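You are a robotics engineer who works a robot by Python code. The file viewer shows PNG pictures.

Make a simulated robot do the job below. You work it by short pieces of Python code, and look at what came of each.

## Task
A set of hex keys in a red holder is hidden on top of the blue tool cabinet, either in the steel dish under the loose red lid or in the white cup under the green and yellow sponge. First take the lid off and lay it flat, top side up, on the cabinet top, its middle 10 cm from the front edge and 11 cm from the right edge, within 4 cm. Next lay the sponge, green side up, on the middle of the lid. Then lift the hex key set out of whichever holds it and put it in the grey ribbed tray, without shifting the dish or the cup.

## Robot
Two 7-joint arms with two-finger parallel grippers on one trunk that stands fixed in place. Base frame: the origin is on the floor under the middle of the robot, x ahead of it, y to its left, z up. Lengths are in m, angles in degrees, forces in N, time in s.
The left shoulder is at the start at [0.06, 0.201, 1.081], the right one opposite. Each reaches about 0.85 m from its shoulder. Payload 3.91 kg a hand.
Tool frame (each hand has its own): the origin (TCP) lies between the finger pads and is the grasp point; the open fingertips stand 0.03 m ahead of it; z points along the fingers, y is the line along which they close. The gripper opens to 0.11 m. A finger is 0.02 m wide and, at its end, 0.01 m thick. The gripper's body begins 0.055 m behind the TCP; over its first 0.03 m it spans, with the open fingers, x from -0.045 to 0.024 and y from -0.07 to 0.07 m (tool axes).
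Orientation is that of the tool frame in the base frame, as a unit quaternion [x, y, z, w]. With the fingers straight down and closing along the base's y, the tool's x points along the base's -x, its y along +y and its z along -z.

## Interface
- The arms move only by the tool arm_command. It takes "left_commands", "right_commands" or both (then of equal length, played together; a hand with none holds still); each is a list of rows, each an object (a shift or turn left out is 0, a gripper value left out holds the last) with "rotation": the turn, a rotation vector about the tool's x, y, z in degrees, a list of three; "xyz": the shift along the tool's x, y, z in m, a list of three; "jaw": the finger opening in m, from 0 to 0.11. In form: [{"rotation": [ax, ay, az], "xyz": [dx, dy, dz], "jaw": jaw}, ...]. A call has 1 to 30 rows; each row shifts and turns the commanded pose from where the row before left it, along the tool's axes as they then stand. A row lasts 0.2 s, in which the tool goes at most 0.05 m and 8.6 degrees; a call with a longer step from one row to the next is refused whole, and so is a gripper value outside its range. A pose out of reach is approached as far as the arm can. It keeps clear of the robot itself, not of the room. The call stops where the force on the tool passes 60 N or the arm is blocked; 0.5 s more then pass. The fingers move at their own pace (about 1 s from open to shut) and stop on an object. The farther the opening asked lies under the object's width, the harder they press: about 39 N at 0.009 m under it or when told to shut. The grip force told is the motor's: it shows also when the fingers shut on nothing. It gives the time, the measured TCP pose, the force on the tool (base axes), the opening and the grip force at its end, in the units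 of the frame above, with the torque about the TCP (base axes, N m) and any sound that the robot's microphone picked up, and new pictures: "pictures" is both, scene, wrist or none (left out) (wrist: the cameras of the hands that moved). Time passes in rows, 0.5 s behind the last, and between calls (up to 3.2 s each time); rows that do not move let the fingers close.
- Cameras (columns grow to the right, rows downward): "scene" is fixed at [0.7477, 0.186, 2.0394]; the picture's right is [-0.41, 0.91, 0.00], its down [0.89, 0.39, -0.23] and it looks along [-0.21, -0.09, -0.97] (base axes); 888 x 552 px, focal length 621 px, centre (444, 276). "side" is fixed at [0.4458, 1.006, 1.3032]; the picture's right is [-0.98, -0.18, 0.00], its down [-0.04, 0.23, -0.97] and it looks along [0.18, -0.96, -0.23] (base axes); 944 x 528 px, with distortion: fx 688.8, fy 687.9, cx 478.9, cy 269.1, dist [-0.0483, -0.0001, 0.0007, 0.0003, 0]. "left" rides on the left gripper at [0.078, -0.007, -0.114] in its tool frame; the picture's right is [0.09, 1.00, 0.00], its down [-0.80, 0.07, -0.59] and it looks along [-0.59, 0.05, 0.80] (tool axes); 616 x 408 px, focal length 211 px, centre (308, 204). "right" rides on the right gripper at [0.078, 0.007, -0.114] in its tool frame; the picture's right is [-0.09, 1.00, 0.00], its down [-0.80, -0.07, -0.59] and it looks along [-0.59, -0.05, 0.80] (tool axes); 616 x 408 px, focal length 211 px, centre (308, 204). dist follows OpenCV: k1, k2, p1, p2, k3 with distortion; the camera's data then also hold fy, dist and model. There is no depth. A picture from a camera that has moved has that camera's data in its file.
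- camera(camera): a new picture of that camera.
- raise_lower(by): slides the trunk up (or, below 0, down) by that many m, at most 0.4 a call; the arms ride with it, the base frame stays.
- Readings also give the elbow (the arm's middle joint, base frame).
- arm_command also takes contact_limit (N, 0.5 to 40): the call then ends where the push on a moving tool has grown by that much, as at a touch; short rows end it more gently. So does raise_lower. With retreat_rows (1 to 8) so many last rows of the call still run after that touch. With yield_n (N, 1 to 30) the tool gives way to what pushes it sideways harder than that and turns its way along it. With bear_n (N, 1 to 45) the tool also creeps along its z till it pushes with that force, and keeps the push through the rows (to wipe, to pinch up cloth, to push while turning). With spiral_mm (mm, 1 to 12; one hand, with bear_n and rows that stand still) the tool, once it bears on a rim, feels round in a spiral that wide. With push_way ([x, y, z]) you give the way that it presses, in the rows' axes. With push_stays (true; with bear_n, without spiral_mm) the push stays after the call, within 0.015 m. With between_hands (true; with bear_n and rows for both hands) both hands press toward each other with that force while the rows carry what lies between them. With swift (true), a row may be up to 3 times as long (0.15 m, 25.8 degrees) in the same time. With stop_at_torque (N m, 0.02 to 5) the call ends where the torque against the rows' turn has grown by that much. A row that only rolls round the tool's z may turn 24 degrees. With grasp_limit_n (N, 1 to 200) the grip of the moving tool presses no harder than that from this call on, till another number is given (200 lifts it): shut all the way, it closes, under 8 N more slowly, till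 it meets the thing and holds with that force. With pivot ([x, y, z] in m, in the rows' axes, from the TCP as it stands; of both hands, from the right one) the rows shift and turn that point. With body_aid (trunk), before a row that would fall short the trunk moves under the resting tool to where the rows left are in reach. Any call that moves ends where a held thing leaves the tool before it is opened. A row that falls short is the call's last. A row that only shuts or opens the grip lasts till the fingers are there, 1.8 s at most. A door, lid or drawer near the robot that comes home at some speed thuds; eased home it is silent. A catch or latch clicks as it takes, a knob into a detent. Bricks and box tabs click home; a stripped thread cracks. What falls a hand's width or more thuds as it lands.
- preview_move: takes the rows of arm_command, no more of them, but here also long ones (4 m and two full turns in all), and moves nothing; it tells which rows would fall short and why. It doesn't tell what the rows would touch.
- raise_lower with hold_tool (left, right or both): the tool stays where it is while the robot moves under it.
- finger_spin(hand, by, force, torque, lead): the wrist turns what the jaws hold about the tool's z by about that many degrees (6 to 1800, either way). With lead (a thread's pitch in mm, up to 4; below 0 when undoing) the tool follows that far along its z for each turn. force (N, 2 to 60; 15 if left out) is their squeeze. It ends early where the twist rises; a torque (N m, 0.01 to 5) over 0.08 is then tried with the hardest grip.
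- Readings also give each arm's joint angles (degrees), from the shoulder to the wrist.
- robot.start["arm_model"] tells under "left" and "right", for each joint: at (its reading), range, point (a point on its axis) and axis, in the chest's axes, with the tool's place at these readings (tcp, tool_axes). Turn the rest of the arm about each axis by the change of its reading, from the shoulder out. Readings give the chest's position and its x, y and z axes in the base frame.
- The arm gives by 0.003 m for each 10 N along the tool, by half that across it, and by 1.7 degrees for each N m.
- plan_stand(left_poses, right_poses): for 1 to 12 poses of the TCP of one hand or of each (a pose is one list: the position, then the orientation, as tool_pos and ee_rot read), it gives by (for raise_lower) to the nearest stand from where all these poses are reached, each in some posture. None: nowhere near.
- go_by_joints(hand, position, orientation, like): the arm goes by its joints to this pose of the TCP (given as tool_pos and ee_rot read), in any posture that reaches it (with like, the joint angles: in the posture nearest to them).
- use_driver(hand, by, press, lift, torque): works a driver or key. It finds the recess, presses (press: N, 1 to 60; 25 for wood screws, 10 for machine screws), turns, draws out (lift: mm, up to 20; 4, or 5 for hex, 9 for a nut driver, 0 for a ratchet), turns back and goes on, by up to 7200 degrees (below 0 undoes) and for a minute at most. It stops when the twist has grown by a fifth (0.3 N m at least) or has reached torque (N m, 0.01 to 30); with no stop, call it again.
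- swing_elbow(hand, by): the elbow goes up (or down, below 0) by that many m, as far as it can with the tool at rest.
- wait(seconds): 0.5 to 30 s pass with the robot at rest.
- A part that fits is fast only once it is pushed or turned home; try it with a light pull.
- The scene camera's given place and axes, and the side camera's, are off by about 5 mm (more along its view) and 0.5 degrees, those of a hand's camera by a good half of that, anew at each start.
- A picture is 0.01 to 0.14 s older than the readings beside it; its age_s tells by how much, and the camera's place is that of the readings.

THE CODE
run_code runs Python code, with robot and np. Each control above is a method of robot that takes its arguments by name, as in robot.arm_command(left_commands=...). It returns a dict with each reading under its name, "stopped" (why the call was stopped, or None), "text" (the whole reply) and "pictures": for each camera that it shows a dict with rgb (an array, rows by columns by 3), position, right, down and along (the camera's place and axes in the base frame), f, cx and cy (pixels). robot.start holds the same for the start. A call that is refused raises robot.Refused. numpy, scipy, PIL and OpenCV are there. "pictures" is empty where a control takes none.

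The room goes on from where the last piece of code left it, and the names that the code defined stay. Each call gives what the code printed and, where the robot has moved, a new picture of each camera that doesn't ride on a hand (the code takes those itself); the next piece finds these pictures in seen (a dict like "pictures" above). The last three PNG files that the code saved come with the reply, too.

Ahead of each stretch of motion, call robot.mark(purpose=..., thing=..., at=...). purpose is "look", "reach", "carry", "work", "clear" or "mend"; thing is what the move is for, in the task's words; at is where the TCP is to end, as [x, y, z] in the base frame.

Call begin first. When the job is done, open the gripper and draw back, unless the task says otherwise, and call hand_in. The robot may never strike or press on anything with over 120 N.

Request:
begin()

```text
The code runs in /workdir/runs/start0.
clock: 0.0
left_tool_pos: [0.3756, 0.2426, 1.2268]
left_ee_rot: [0.001, 1.0, 0.0, 0.0]
left_ft_force: [-0.3, -0.5, 0.2]
left_ft_torque: [0.01, 0.01, 0.01]
left_gripper_width: 0.1101
left_grasp_force: 0.0
left_joint angles: [-11.5, 2.0, 3.5, 86.7, -19.6, 96.3, 13.7]
left_elbow: [0.0715, 0.3142, 1.3991]
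right_tool_pos: [0.3608, -0.1142, 1.2378]
right_ee_rot: [-0.001, 1.0, 0.0, -0.001]
right_ft_force: [0.4, 0.4, -0.2]
right_ft_torque: [-0.04, -0.03, 0.02]
right_gripper_width: 0.1099
right_grasp_force: 0.0
right_joint angles: [-34.7, 8.8, 0.0, 85.5, -16.5, 97.1, 34.3]
right_elbow: [0.103, -0.2885, 1.4055]
trunk travel left (down, up): [-0.525, 0.065]
chest position: [0.0017, 0.0004, 1.0814]
chest axes: [[1.0, 0.0, -0.0012], [0.0, 1.0, -0.0003], [0.0012, 0.0003, 1.0]]
at 0 s; pictures: scene, side
```

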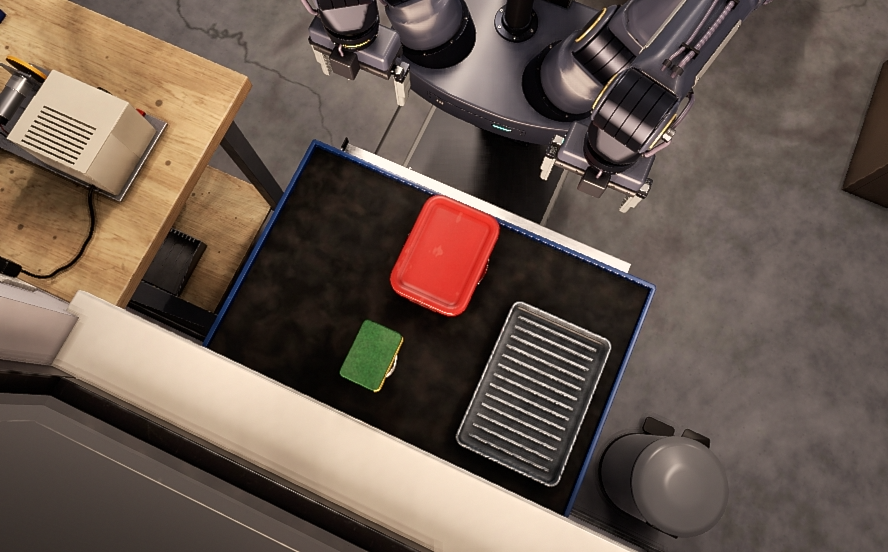

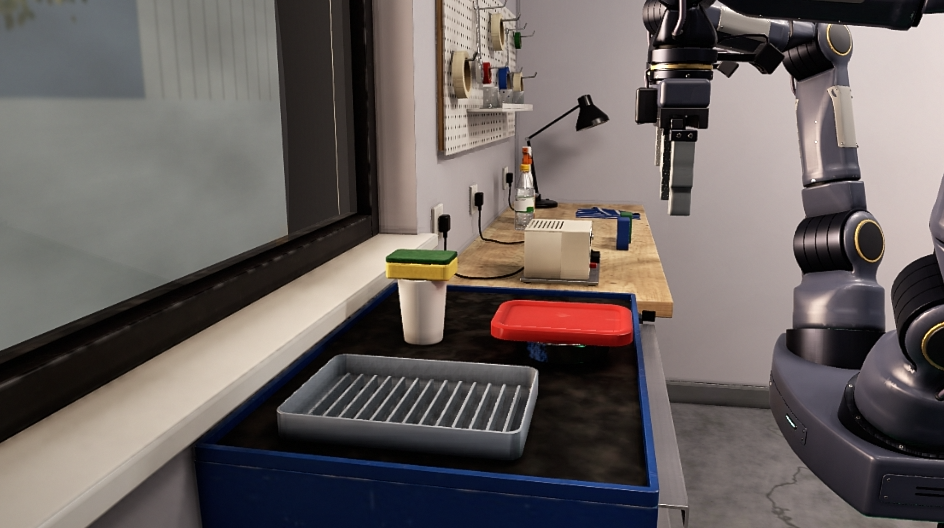

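```python
from PIL import Image
import cv2, json
S=robot.start
print(S.keys())
for k,v in S['pictures'].items():
    print(k,{a:b for a,b in v.items() if a!='rgb'})
def crop(img,box,s,name):
    im=Image.fromarray(img).crop(box); im=im.resize((im.width*s,im.height*s),Image.BICUBIC); im.save(name)
P0=dict(S['pictures'])
for c in ['left','right']:
    r=robot.camera(camera=c)
    P0[c]=r['pictures'][c]
    print(c,{a:b for a,b in P0[c].items() if a!='rgb'})
crop(P0['left']['rgb'],(0,0,616,408),2,'l.png')
crop(P0['right']['rgb'],(0,0,616,408),2,'r.png')
crop(P0['side']['rgb'],(360,220,680,400),4,'s.png')
print(S['arm_model'])
```

```text
dict_keys(['stopped', 'text', 'clock', 'left_tool_pos', 'left_ee_rot', 'left_ft_force', 'left_ft_torque', 'left_gripper_width', 'left_grasp_force', 'left_joint angles', 'left_elbow', 'right_tool_pos', 'right_ee_rot', 'right_ft_force', 'right_ft_torque', 'right_gripper_width', 'right_grasp_force', 'right_joint angles', 'right_elbow', 'trunk travel left (down, up)', 'chest position', 'chest axes', 'pictures', 'arm_model'])
scene {'position': array([0.7477, 0.186 , 2.0394]), 'right': array([-0.405 ,  0.9143,  0.    ]), 'down': array([ 0.8895,  0.3941, -0.2314]), 'along': array([-0.2115, -0.0937, -0.9729]), 'f': 621.3, 'cx': 444.0, 'cy': 276.0, 'age_s': 0.042}
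right {'position': array([ 0.2815, -0.105 ,  1.3507]), 'right': array([0.0882, 0.9961, 0.0016]), 'down': array([ 0.8008, -0.0719,  0.5947]), 'along': array([ 0.5925, -0.0511, -0.804 ]), 'f': 211.0, 'cx': 308.0, 'cy': 204.0, 'age_s': 0.025}
left {'position': array([0.2967, 0.2351, 1.3407]), 'right': array([-8.85e-02,  9.96e-01,  1.00e-04]), 'down': array([0.8012, 0.0711, 0.5941]), 'along': array([ 0.5918,  0.0526, -0.8044]), 'f': 211.0, 'cx': 308.0, 'cy': 204.0, 'age_s': 0.02}
side {'position': array([0.4458, 1.006 , 1.3032]), 'right': array([-0.9835, -0.1811,  0.    ]), 'down': array([-0.0416,  0.2261, -0.9732]), 'along': array([ 0.1763, -0.9571, -0.2299]), 'f': 688.8, 'cx': 478.9, 'cy': 269.1, 'fy': 687.9, 'dist': array([-0.0483, -0.0001,  0.0007,  0.0003,  0.    ]), 'model': 'radial', 'age_s': 0.042}
left {'position': array([0.2967, 0.2351, 1.3407]), 'right': array([-8.85e-02,  9.96e-01,  1.00e-04]), 'down': array([0.8012, 0.0711, 0.5941]), 'along': array([ 0.5918,  0.0526, -0.8044]), 'f': 211.0, 'cx': 308.0, 'cy': 204.0, 'age_s': 0.02}
right {'position': array([ 0.2815, -0.105 ,  1.3507]), 'right': array([0.0882, 0.9961, 0.0016]), 'down': array([ 0.8008, -0.0719,  0.5947]), 'along': array([ 0.5925, -0.0511, -0.804 ]), 'f': 211.0, 'cx': 308.0, 'cy': 204.0, 'age_s': 0.025}
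{'left': {'at': [-11.46, 2.05, 3.5, 86.7, -19.59, 96.27, 13.67], 'range': [[-129.0, 129.0], [-84.0, 118.0], [-147.0, 147.0], [2.0, 152.0], [-164.0, 164.0], [-115.0, 115.0], [-172.0, 172.0]], 'point': [[0.0589, 0.146, -0.1509], [0.0587, 0.2011, 0.0003], [0.0622, 0.2352, 0.0958], [0.0702, 0.3146, 0.3185], [0.1666, 0.2912, 0.3295], [0.3715, 0.2413, 0.3529], [0.3716, 0.2413, 0.2829]], 'axis': [[-0.0011, 0.3427, 0.9395], [0.1992, 0.9207, -0.3356], [-0.0339, -0.3358, -0.9413], [0.2587, 0.9068, -0.3328], [-0.9657, 0.235, -0.1102], [0.2364, 0.9717, 0.0006], [-0.0012, -0.0003, 1.0]], 'slides': [False, False, False, False, False, False, False], 'tcp': [0.3717, 0.2414, 0.1479], 'tool_axes': [[-1.0, 0.0001, -0.0012], [0.0001, 1.0, 0.0003], [0.0012, 0.0003, -1.0]]}, 'right': {'at': [-34.73, 8.84, 0.0, 85.5, -16.5, 97.1, 34.31], 'range': [[-129.0, 129.0], [-84.0, 118.0], [-147.0, 147.0], [2.0, 152.0], [-164.0, 164.0], [-115.0, 115.0], [-172.0, 172.0]], 'point': [[0.0589, -0.1465, -0.1509], [0.0587, -0.2017, 0.0002], [0.0714, -0.2277, 0.0974], [0.1011, -0.2885, 0.3242], [0.1829, -0.2326, 0.3366], [0.3567, -0.1139, 0.3631], [0.3568, -0.1139, 0.2931]], 'axis': [[0.0011, 0.3431, -0.9393], [-0.57, 0.772, 0.2813], [0.1252, -0.2568, 0.9583], [-0.57, 0.772, 0.2813], [0.8194, 0.5595, 0.1248], [-0.5639, 0.8259, -0.0004], [0.0012, 0.0004, -1.0]], 'slides': [False, False, False, False, False, False, False], 'tcp': [0.357, -0.1138, 0.1581], 'tool_axes': [[-1.0, -0.0002, -0.0012], [-0.0002, 1.0, 0.0004], [0.0012, 0.0004, -1.0]]}}
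at 0 s; pictures: l.png, r.png, s.png
```

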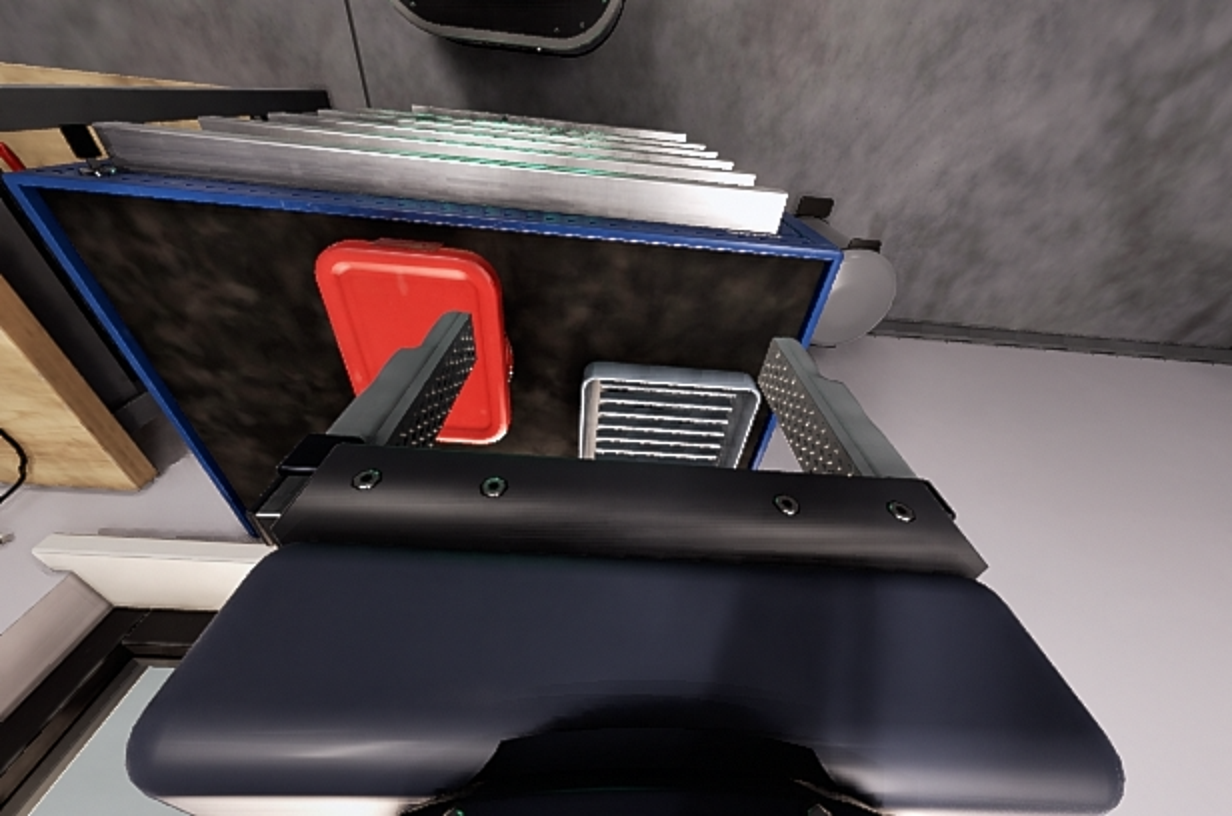

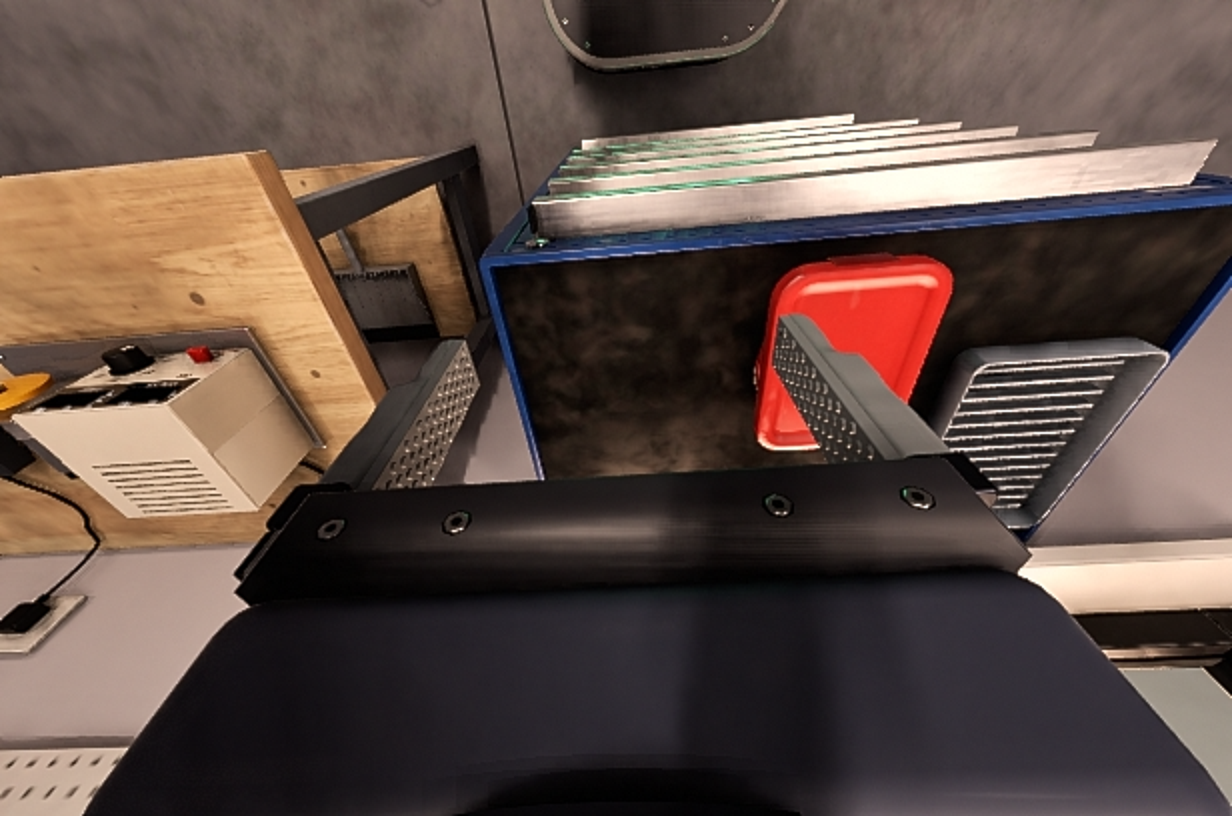

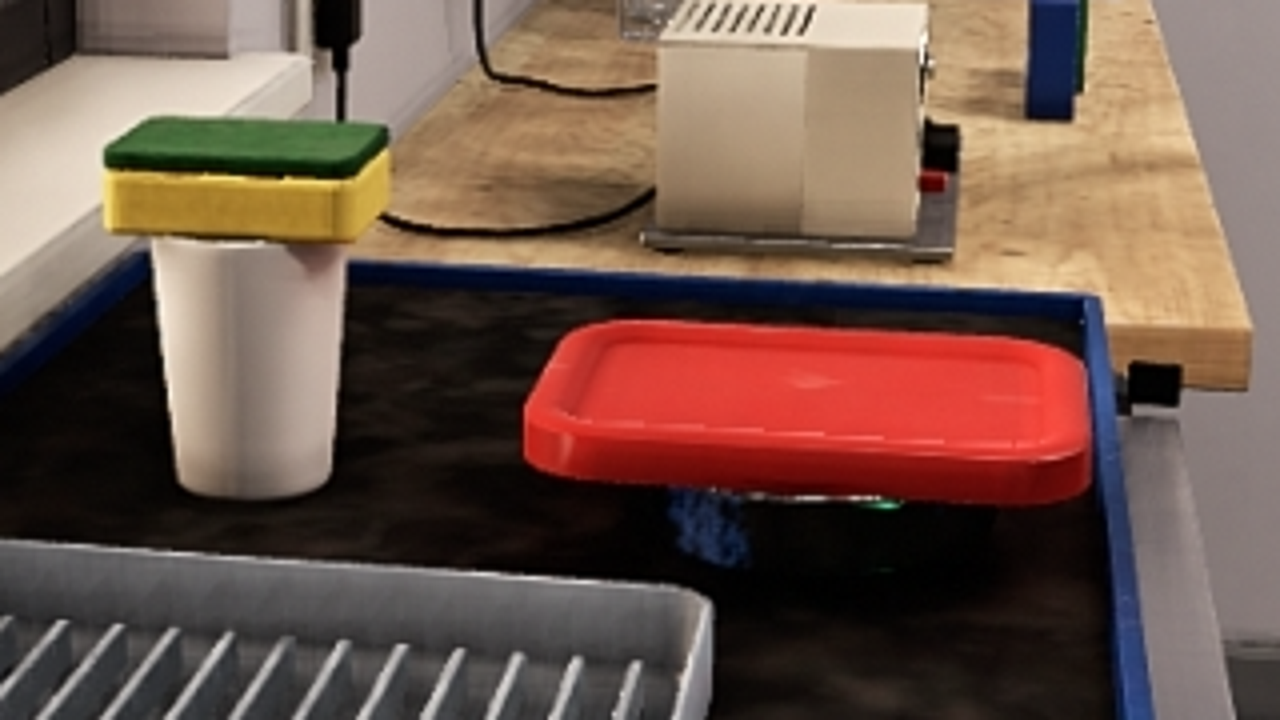

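```python
from PIL import ImageDraw
def cropg(img,box,s,name,step=10,pts=None,gamma=1.0):
    a=img.astype(float)
    if gamma!=1.0: a=255*(a/255)**gamma
    im=Image.fromarray(a.astype(np.uint8)).crop(box); im=im.resize((im.width*s,im.height*s),Image.BICUBIC)
    d=ImageDraw.Draw(im)
    for x in range((box[0]//step+1)*step,box[2],step):
        X=(x-box[0]+0.5)*s; d.line([(X,0),(X,6)],fill=(0,255,255)); 
        if x%(2*step)==0: d.text((X-8,8),str(x),fill=(0,255,255))
    for y in range((box[1]//step+1)*step,box[3],step):
        Y=(y-box[1]+0.5)*s; d.line([(0,Y),(6,Y)],fill=(0,255,255)); 
        if y%(2*step)==0: d.text((8,Y-5),str(y),fill=(0,255,255))
    if pts is not None:
        for p in pts:
            X=(p[0]-box[0]+0.5)*s;Y=(p[1]-box[1]+0.5)*s
            d.ellipse([X-2,Y-2,X+2,Y+2],fill=(0,255,255))
    im.save(name)
cropg(P0['scene']['rgb'],(320,180,530,410),5,'a.png',gamma=0.7)
cropg(P0['side']['rgb'],(470,280,670,390),7,'b.png',gamma=0.55)
cropg(P0['scene']['rgb'],(180,120,680,530),3,'c.png',step=20,gamma=0.7)
```

```text
at 0 s; pictures: a.png, b.png, c.png
```

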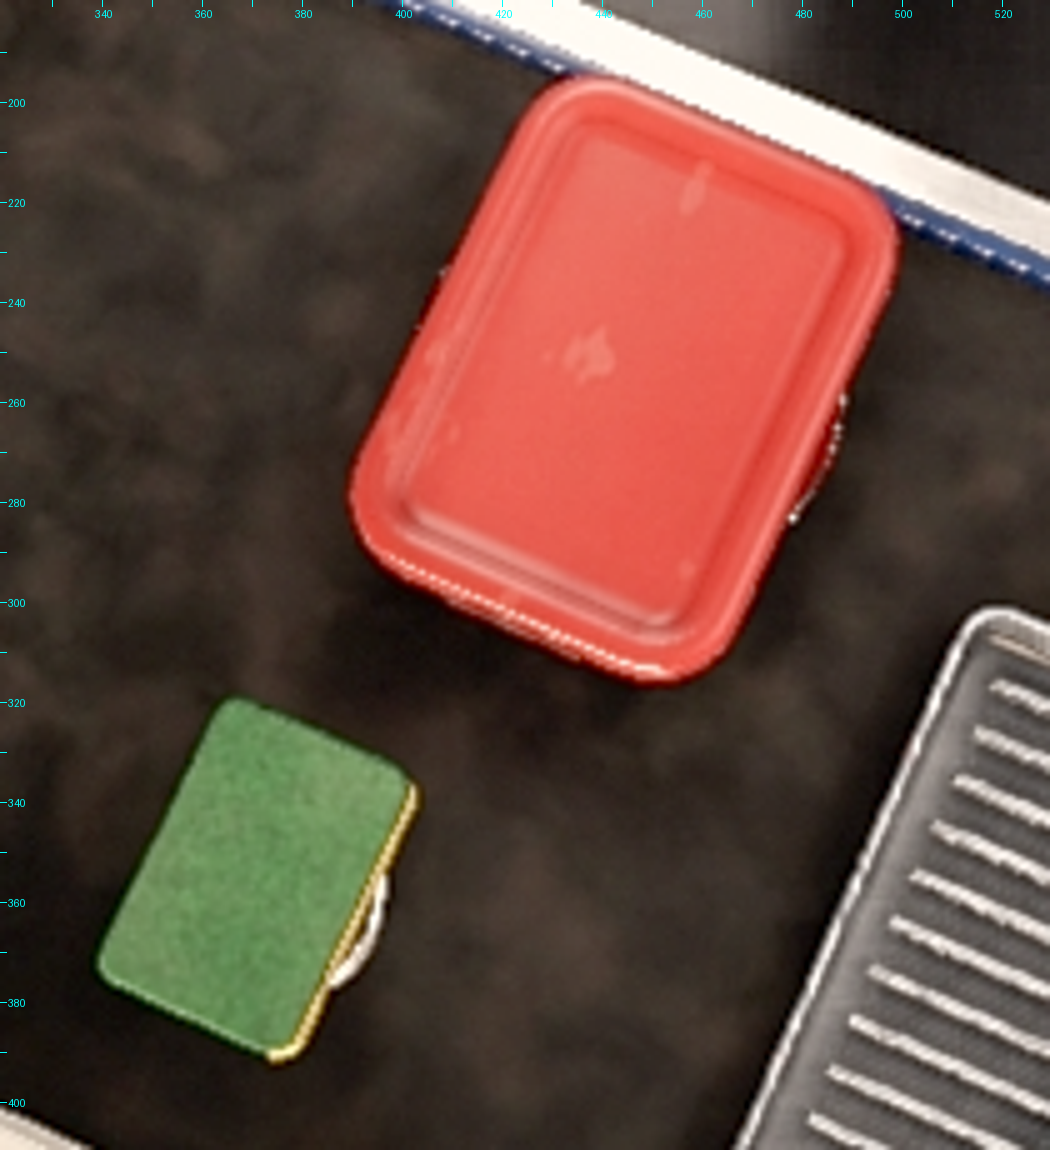

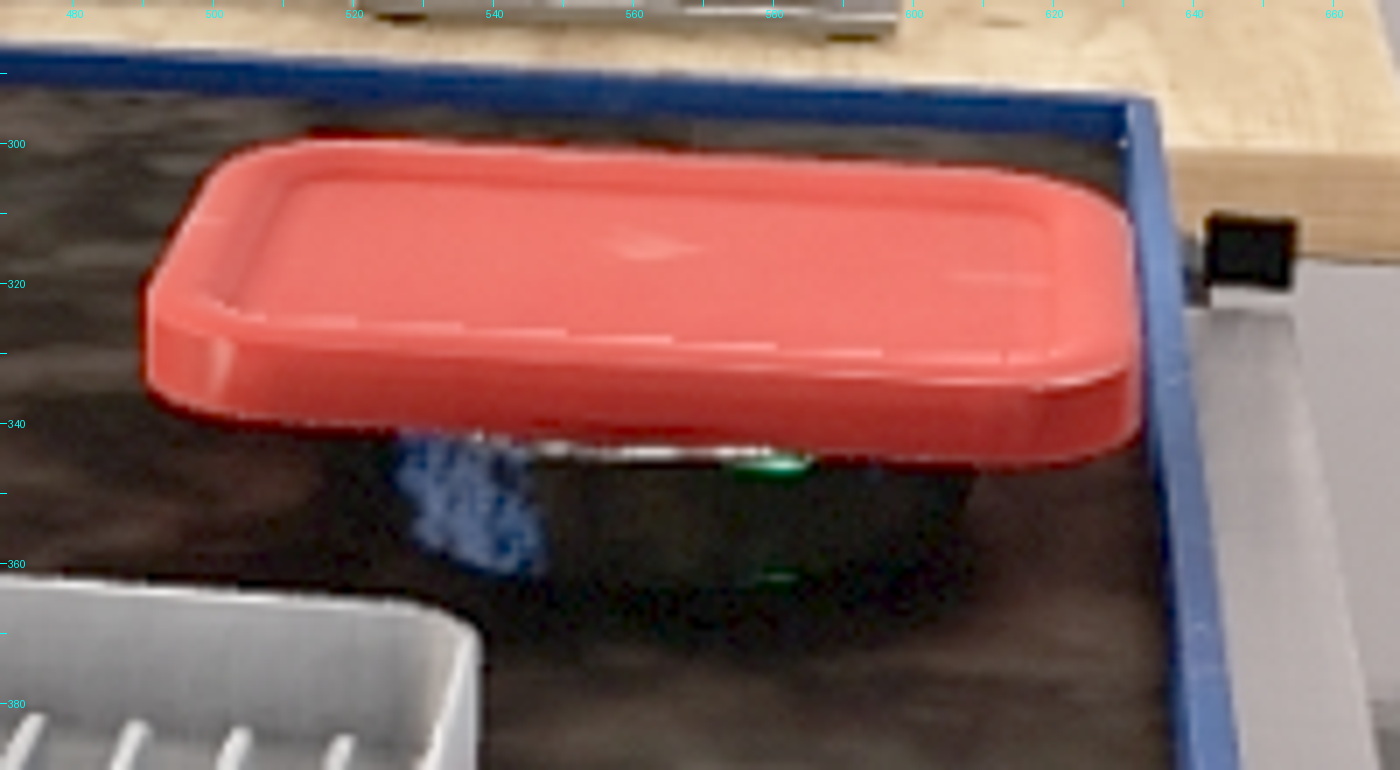

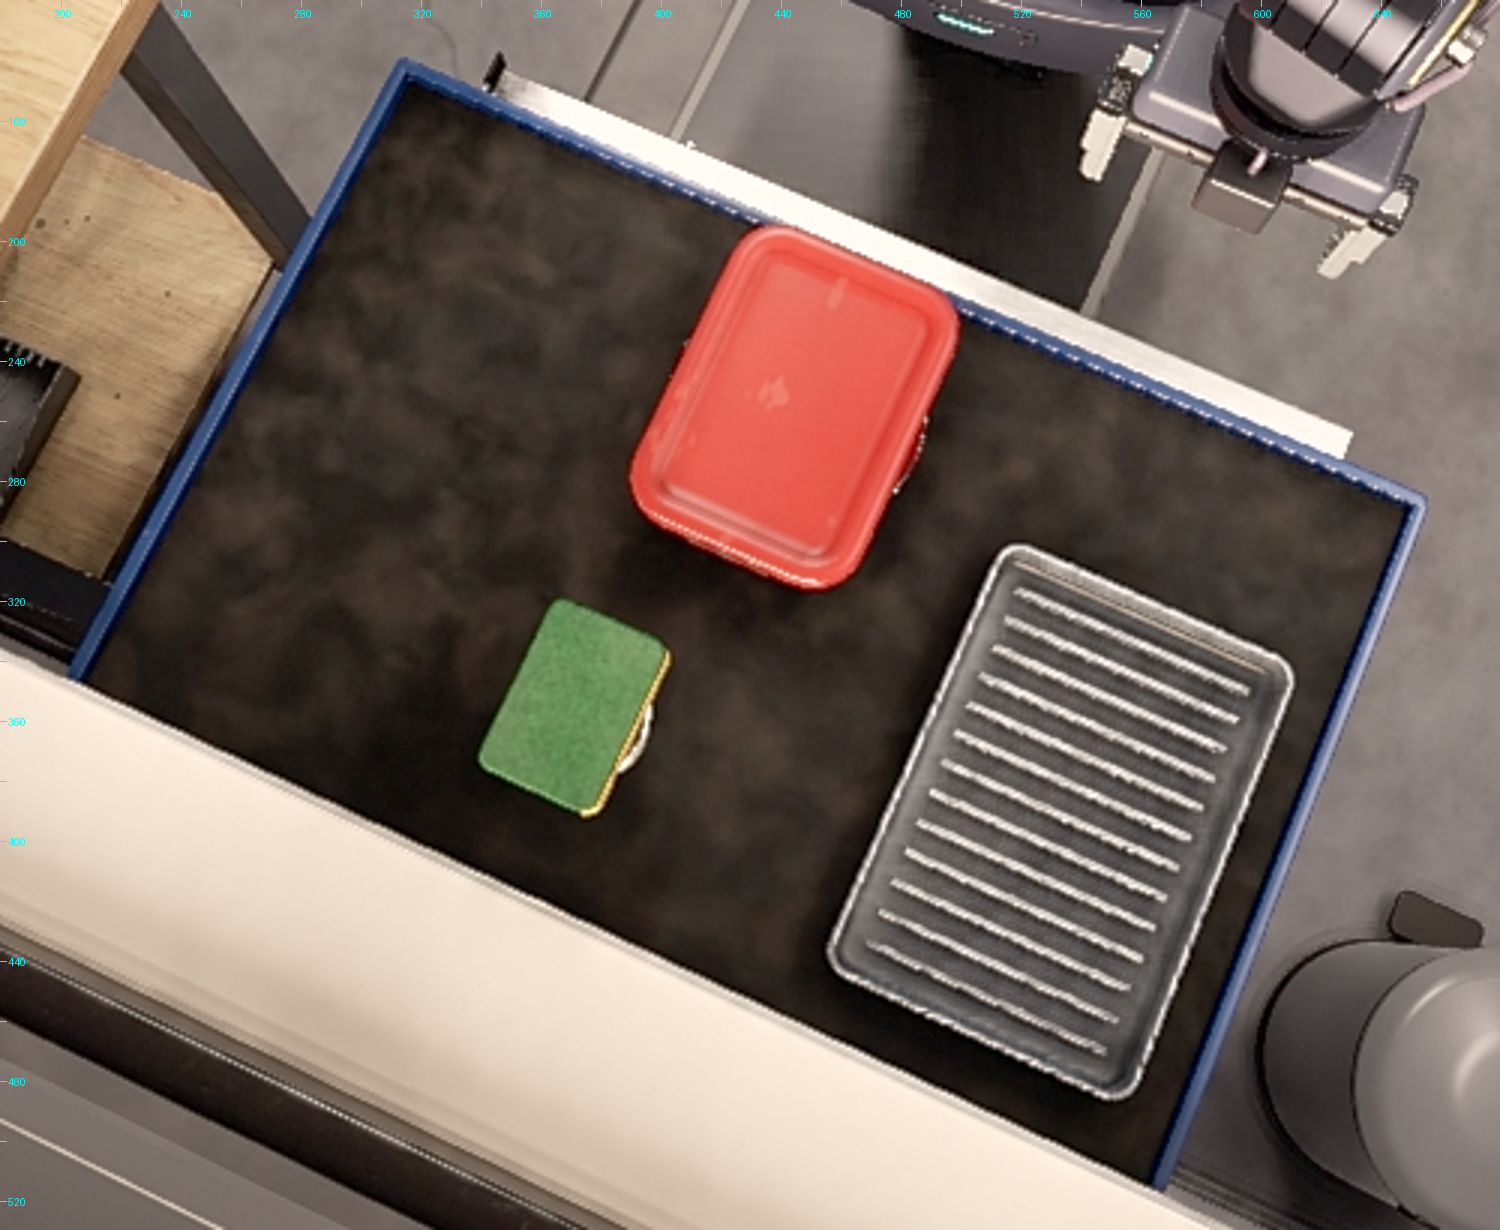

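```python
def camR(c):
    return np.array([c['right'],c['down'],c['along']])
def ray(c,u,v):
    fy=c.get('fy',c['f'])
    if 'dist' in c:
        K=np.array([[c['f'],0,c['cx']],[0,fy,c['cy']],[0,0,1]])
        x,y=cv2.undistortPoints(np.array([[[u,v]]],float),K,np.array(c['dist']))[0,0]
    else: x,y=(u-c['cx'])/c['f'],(v-c['cy'])/fy
    d=camR(c).T@np.array([x,y,1.]); return np.array(c['position']),d/np.linalg.norm(d)
def proj(c,p):
    q=(np.atleast_2d(p)-c['position'])@camR(c).T
    x,y=q[:,0]/q[:,2],q[:,1]/q[:,2]
    if 'dist' in c:
        k1,k2,p1,p2,k3=c['dist']; r2=x*x+y*y; m=1+k1*r2+k2*r2*r2+k3*r2**3
        x,y=x*m+2*p1*x*y+p2*(r2+2*x*x), y*m+p1*(r2+2*y*y)+2*p2*x*y
    o=np.c_[c['cx']+c['f']*x,c['cy']+c.get('fy',c['f'])*y]
    return o if np.ndim(p)>1 else o[0]
def onz(c,u,v,z):
    o,d=ray(c,u,v); return o+d*(z-o[2])/d[2]
def tri(obs):
    A=np.zeros((3,3));b=np.zeros(3)
    for c,u,v in obs:
        o,d=ray(c,u,v);M=np.eye(3)-np.outer(d,d);A+=M;b+=M@o
    p=np.linalg.solve(A,b)
    return p,[np.round(proj(c,p)-[u,v],1) for c,u,v in obs]
np.set_printoptions(precision=4,suppress=True)
sc,sd,L0,R0=P0['scene'],P0['side'],P0['left'],P0['right']
print('front right corner',tri([(sc,313.5,139),(sd,634.5,293.5),(R0,240,129.5),(L0,1,87)]))
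print('front right corner',tri([(sc,313.5,139),(sd,634.5,293.5)]))
print('front left corner',tri([(sc,655,285.5),(sd,659,491),(L0,421.5,126)]))
print('front left corner',tri([(sc,655,285.5),(sd,659,491)]))
cropg(sd['rgb'],(180,330,680,528),3,'a.png',step=20,gamma=0.7)
cropg(L0['rgb'],(140,100,430,250),5,'b.png',gamma=0.7)
cropg(R0['rgb'],(230,100,616,280),4,'c.png',gamma=0.7)
```

```text
front right corner (array([ 0.3838, -0.2369,  0.9732]), [array([1.7, 5.8]), array([ 1.1, -1. ]), array([-1.9, -1.2]), array([-5.8, -2.2])])
front right corner (array([ 0.38  , -0.2447,  0.9712]), [array([-1.,  3.]), array([ 3. , -0.9])])
front left corner (array([0.3844, 0.434 , 0.9708]), [array([1.5, 2.9]), array([ 2.7, -2.8]), array([-1.9, -1.3])])
front left corner (array([0.383 , 0.4308, 0.9671]), [array([-0.7,  1.9]), array([ 3.8, -0.9])])
at 0 s; pictures: a.png, b.png, c.png
```

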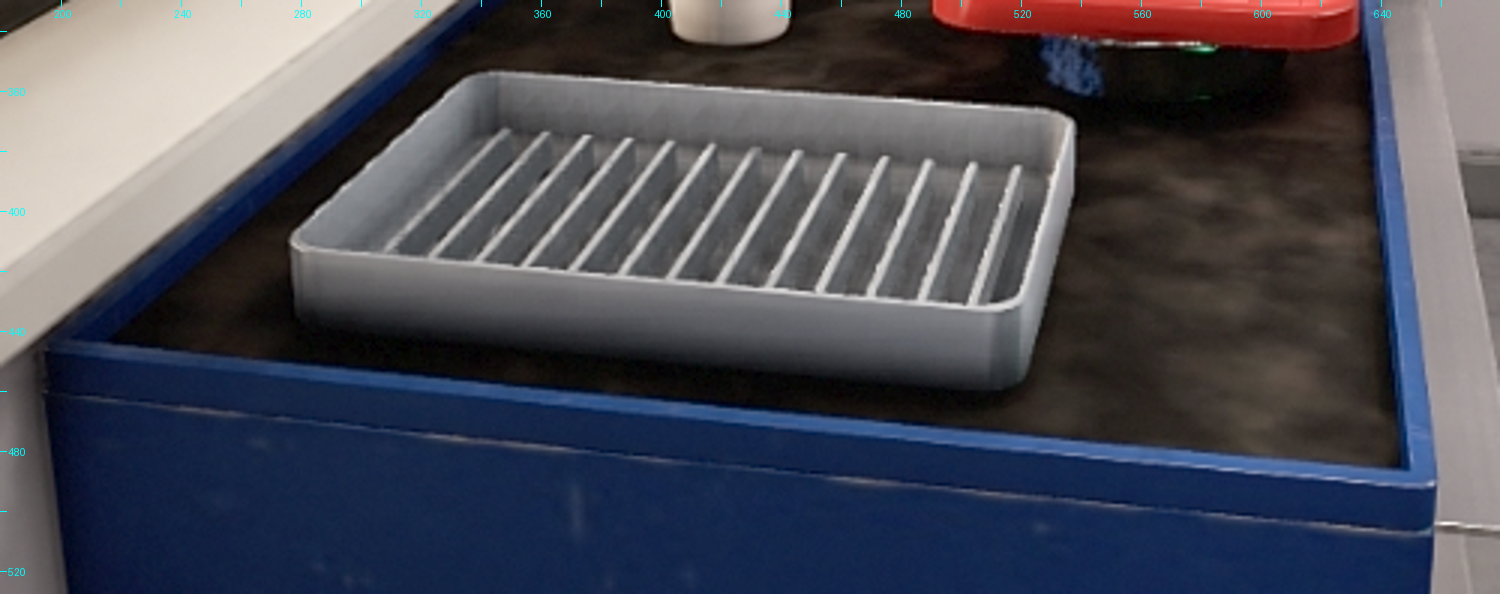

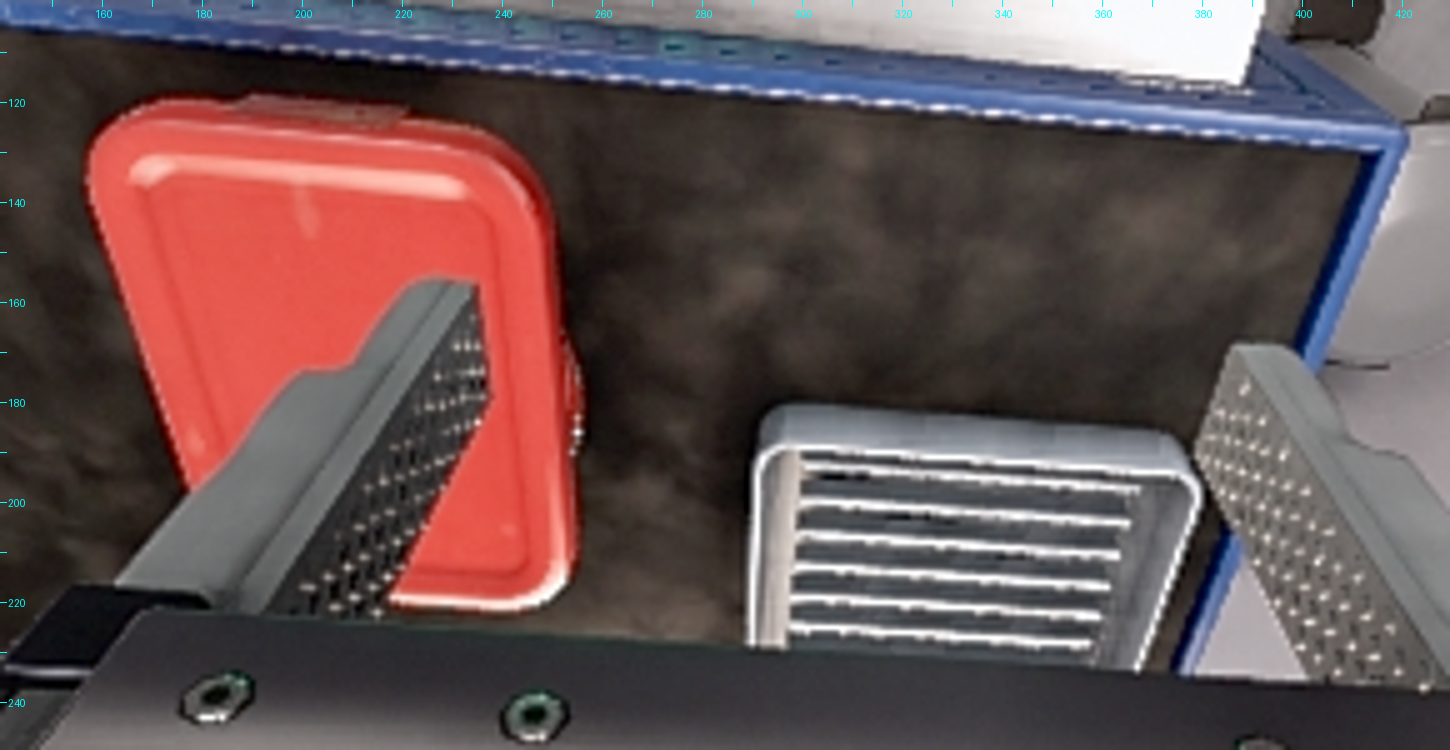

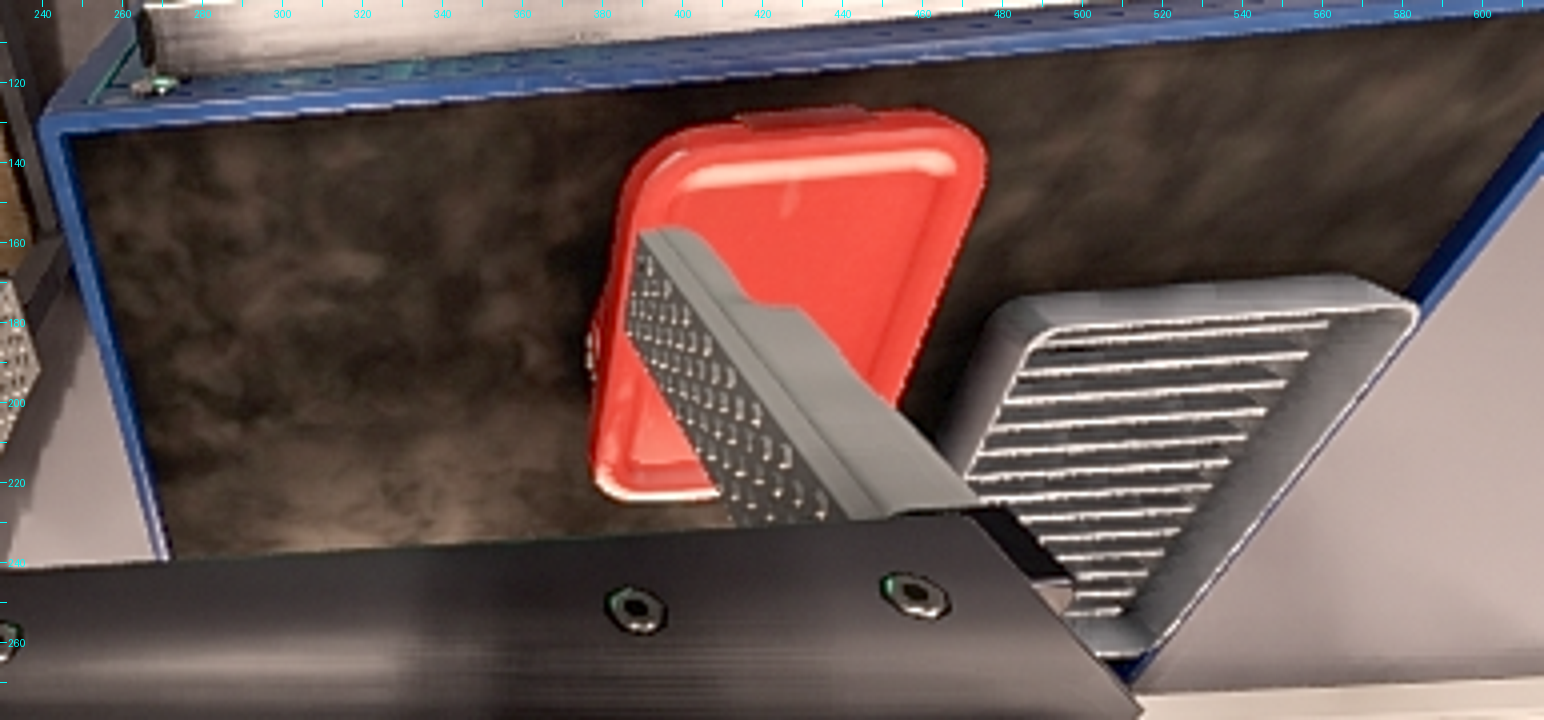

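```python
cropg(sc['rgb'],(290,0,680,230),4,'a.png',gamma=0.7)
cropg(sd['rgb'],(600,0,800,240),5,'b.png',gamma=0.6)
cropg(sc['rgb'],(445,290,665,500),6,'c.png',gamma=0.8)
for n,p in [('L',np.array(S['left_tool_pos'])),('R',np.array(S['right_tool_pos']))]:
    for s in (-1,1):
        for dx in (-0.01,0.01):
            q=p+[dx,s*0.055,-0.03]
            print(n,s,dx,proj(sc,q),proj(sd,q), proj(L0 if n=='L' else R0,q))
```

```text
L -1 -0.01 [551.7878 176.4533] [675.1508 201.6967] [234.819  157.8827]
L -1 0.01 [546.6812 188.3166] [657.4766 201.2283] [237.7895 181.5579]
L 1 -0.01 [623.2353 205.5594] [685.2766 216.1401] [382.1173 169.8782]
L 1 0.01 [618.4103 217.6996] [664.8782 215.5354] [374.8309 191.9282]
R -1 -0.01 [333.9887  74.3791] [664.7362 166.7936] [231.0564 171.043 ]
R -1 0.01 [328.0261  85.4414] [652.3366 166.559 ] [238.5614 193.0787]
R 1 -0.01 [400.9682 101.5149] [670.4842 172.9048] [378.747  158.9733]
R 1 0.01 [395.2489 112.8281] [656.8012 172.6266] [375.9298 182.6219]
at 0 s; pictures: a.png, b.png, c.png
```

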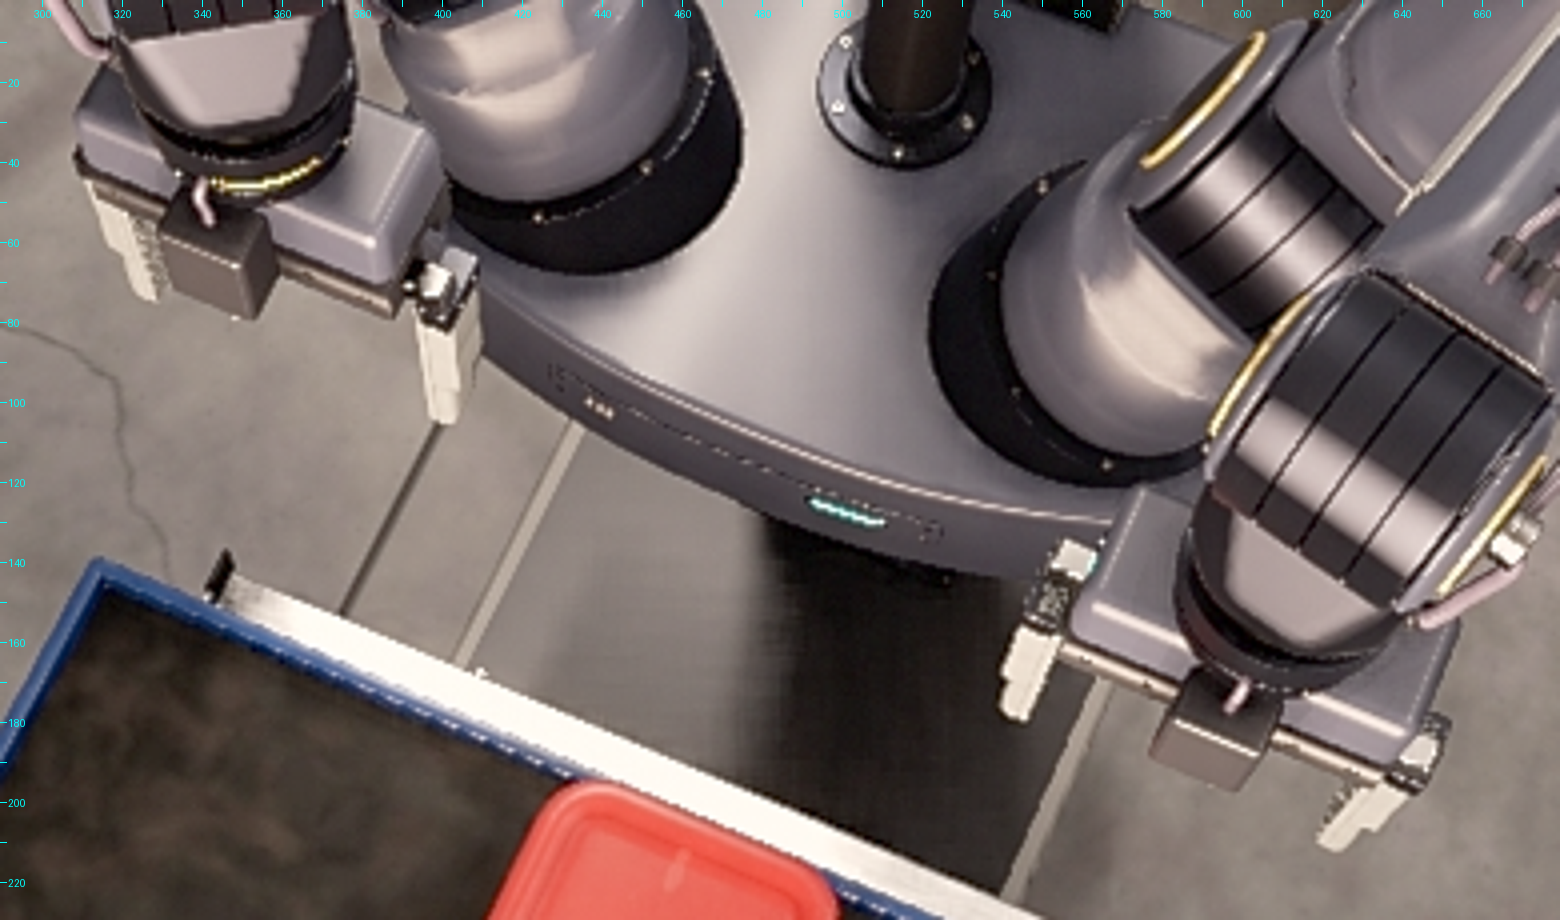

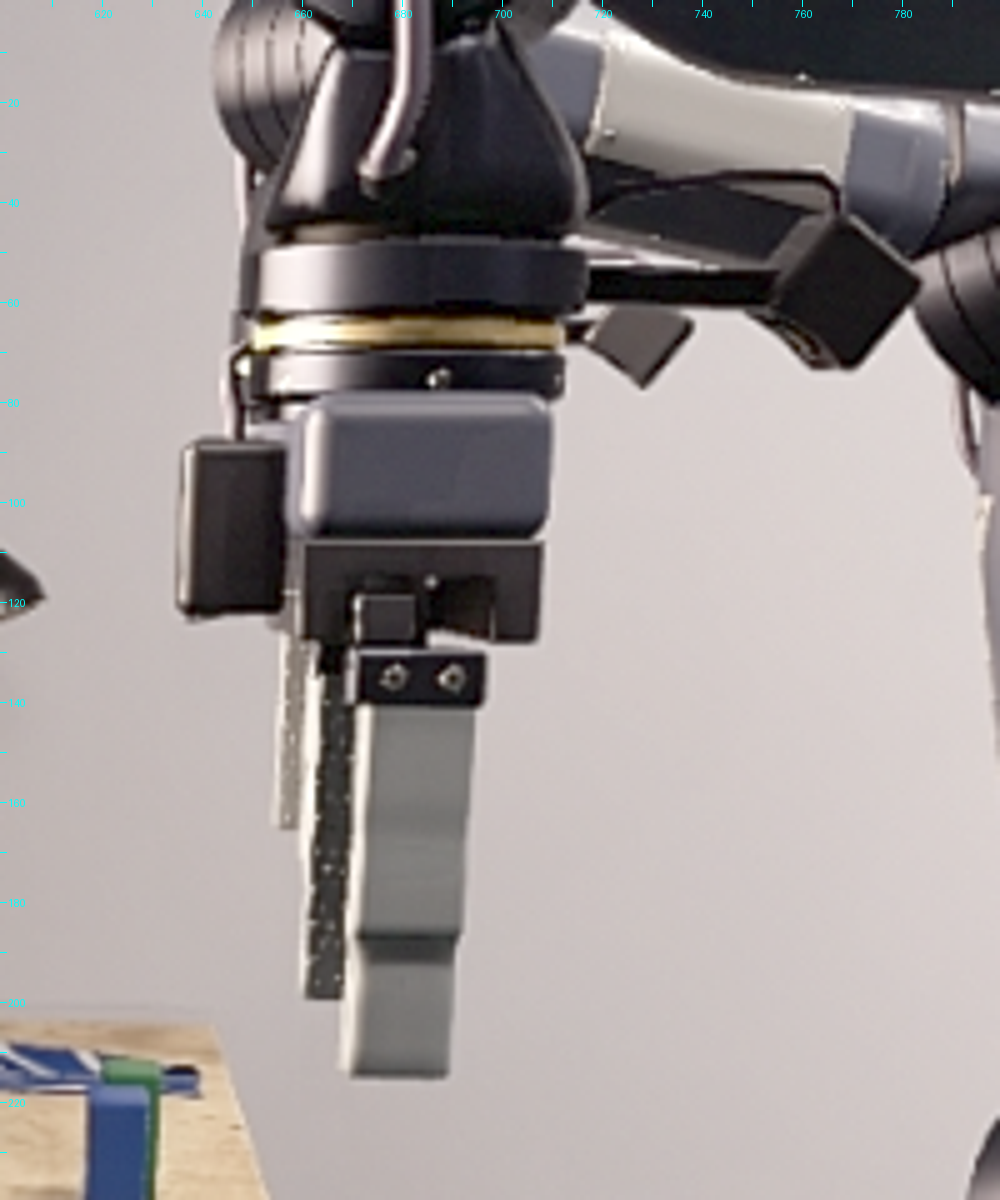

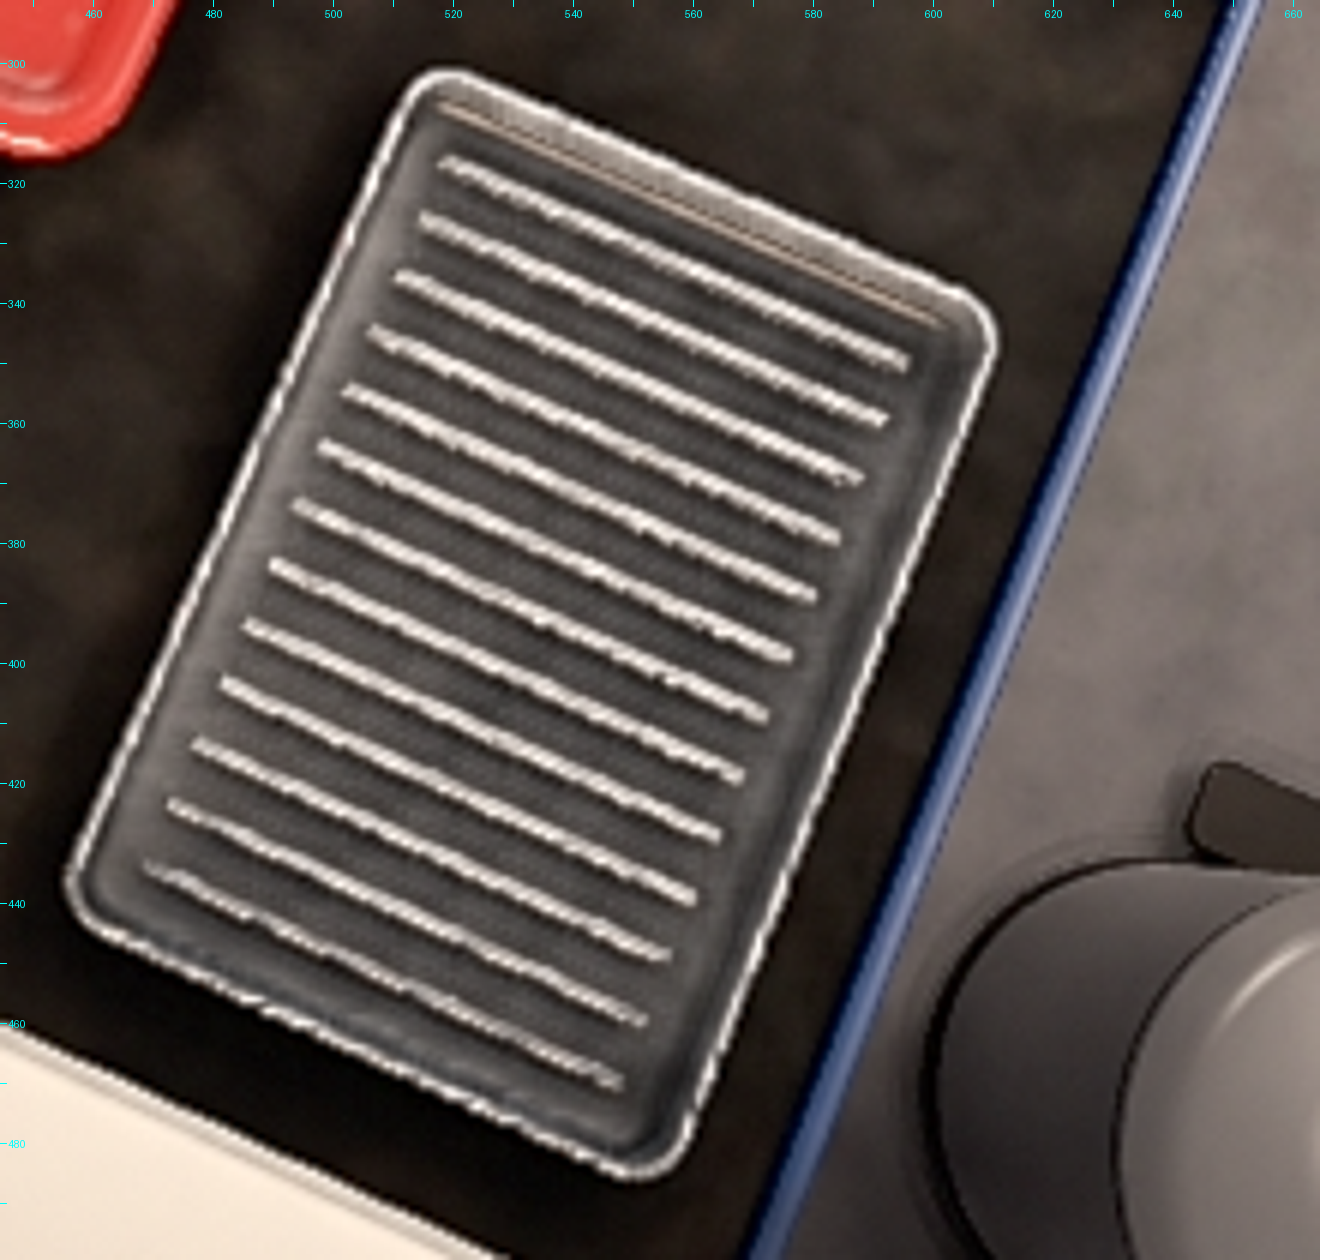

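```python
from scipy.optimize import least_squares
from scipy.spatial.transform import Rotation as Rot
def adj(c,d):
    o=dict(c); Rm=camR(c); U,_,Vt=np.linalg.svd(Rm); Rm=U@Vt
    Rn=Rot.from_rotvec(d[3:]).as_matrix()@Rm
    o['position']=np.array(c['position'])+Rm.T@d[:3]; o['right'],o['down'],o['along']=Rn
    return o
names=['scene','side','left','right']
obs=[] # (cam, pointname, u, v)
scA=[(517.7,315.8),(514.2,325.3),(510.2,335),(505.8,344.5),(501.5,354),(497.5,363.5),(493,373.2),(489.2,383),(484.7,393.3),(481,402.8),(476.3,413),(472,423),(468,433.5)]
scB=[(596,350.3),(592.5,359.7),(588.3,369.5),(584.5,379.5),(580.7,389),(576.7,399),(572.5,409),(568.5,419.2),(564.7,429),(560.5,439.5),(556.2,449),(552.3,459.8),(548.3,470.3)]
sdA=[(518.5,384.5),(503.5,383.5),(489,382.3),(474.3,381.3),(459.5,380.3),(445,379.4),(430.8,378.5),(416.7,377.4),(402.7,376.4),(389,375.3),(375,374.3),(361.5,373.3),(348,372.3)]
lB=[(367,197),(365,204),(363,210.5),(361,217),(359.5,223),(357.5,228.5)]
rB=[(561.5,180.5),(556.5,188),(551,195.3),(546,202.2),(541,208.8),(536.5,215),(532.5,221.5),(528.5,227.3),(524.5,232.8),(520.5,237.8),(517,242.8),(513.5,247.5),(510,252.3)]
pl,pr=np.array(S['left_tool_pos']),np.array(S['right_tool_pos'])
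Rl,Rr=Rot.from_quat(S['left_ee_rot']),Rot.from_quat(S['right_ee_rot'])
TL=lambda *v: pl+Rl.apply(v); TR=lambda *v: pr+Rr.apply(v)
known=[('scene',TL(-.01,-.06,.03),544,179.3),('scene',TL(-.01,.06,.03),622.5,212),('scene',TR(-.01,-.06,.03),326,74.5),('scene',TR(-.01,.06,.03),400,105),
 ('side',TL(-.01,.065,.03),668.5,214.8),('side',TL(.01,.065,.03),689,215),('side',TL(-.01,-.055,.03),660.3,199.2),('side',TR(-.01,-.055,.03),655,165.3),
 ('left',TL(.01,-.055,.03),235,156),('left',TL(.01,.055,.03),385.5,168.5),('left',TL(-.01,-.055,.03),237.6,179.5),('left',TL(-.01,.055,.03),378.5,190),
 ('right',TR(.01,.055,.03),389,157.5),('right',TR(-.01,.055,.03),385.5,181),('right',TR(.01,-.055,.03),233,169.5),('right',TR(-.01,-.055,.03),240,191.5)]
for k in known: print(k[0],np.round(proj(P0[k[0]],k[1])-[k[2]+.5,k[3]+.5],1))
cropg(R0['rgb'],(150,140,450,260),5,'a.png',gamma=0.8)
```

```text
scene [-1.   7.1]
scene [-1.3  6.6]
scene [-1.5  9.3]
scene [-2.1  8.5]
side [-3.5  1.7]
side [-3.3  2.2]
side [-3.2  1.5]
side [-3.2  0.8]
left [-0.7  1.2]
left [-3.9  1. ]
left [-0.4  1.4]
left [-4.2  1.5]
right [-10.7   0.8]
right [-10.    0.9]
right [-2.5  1.1]
right [-1.9  1.1]
at 0 s; pictures: a.png
```

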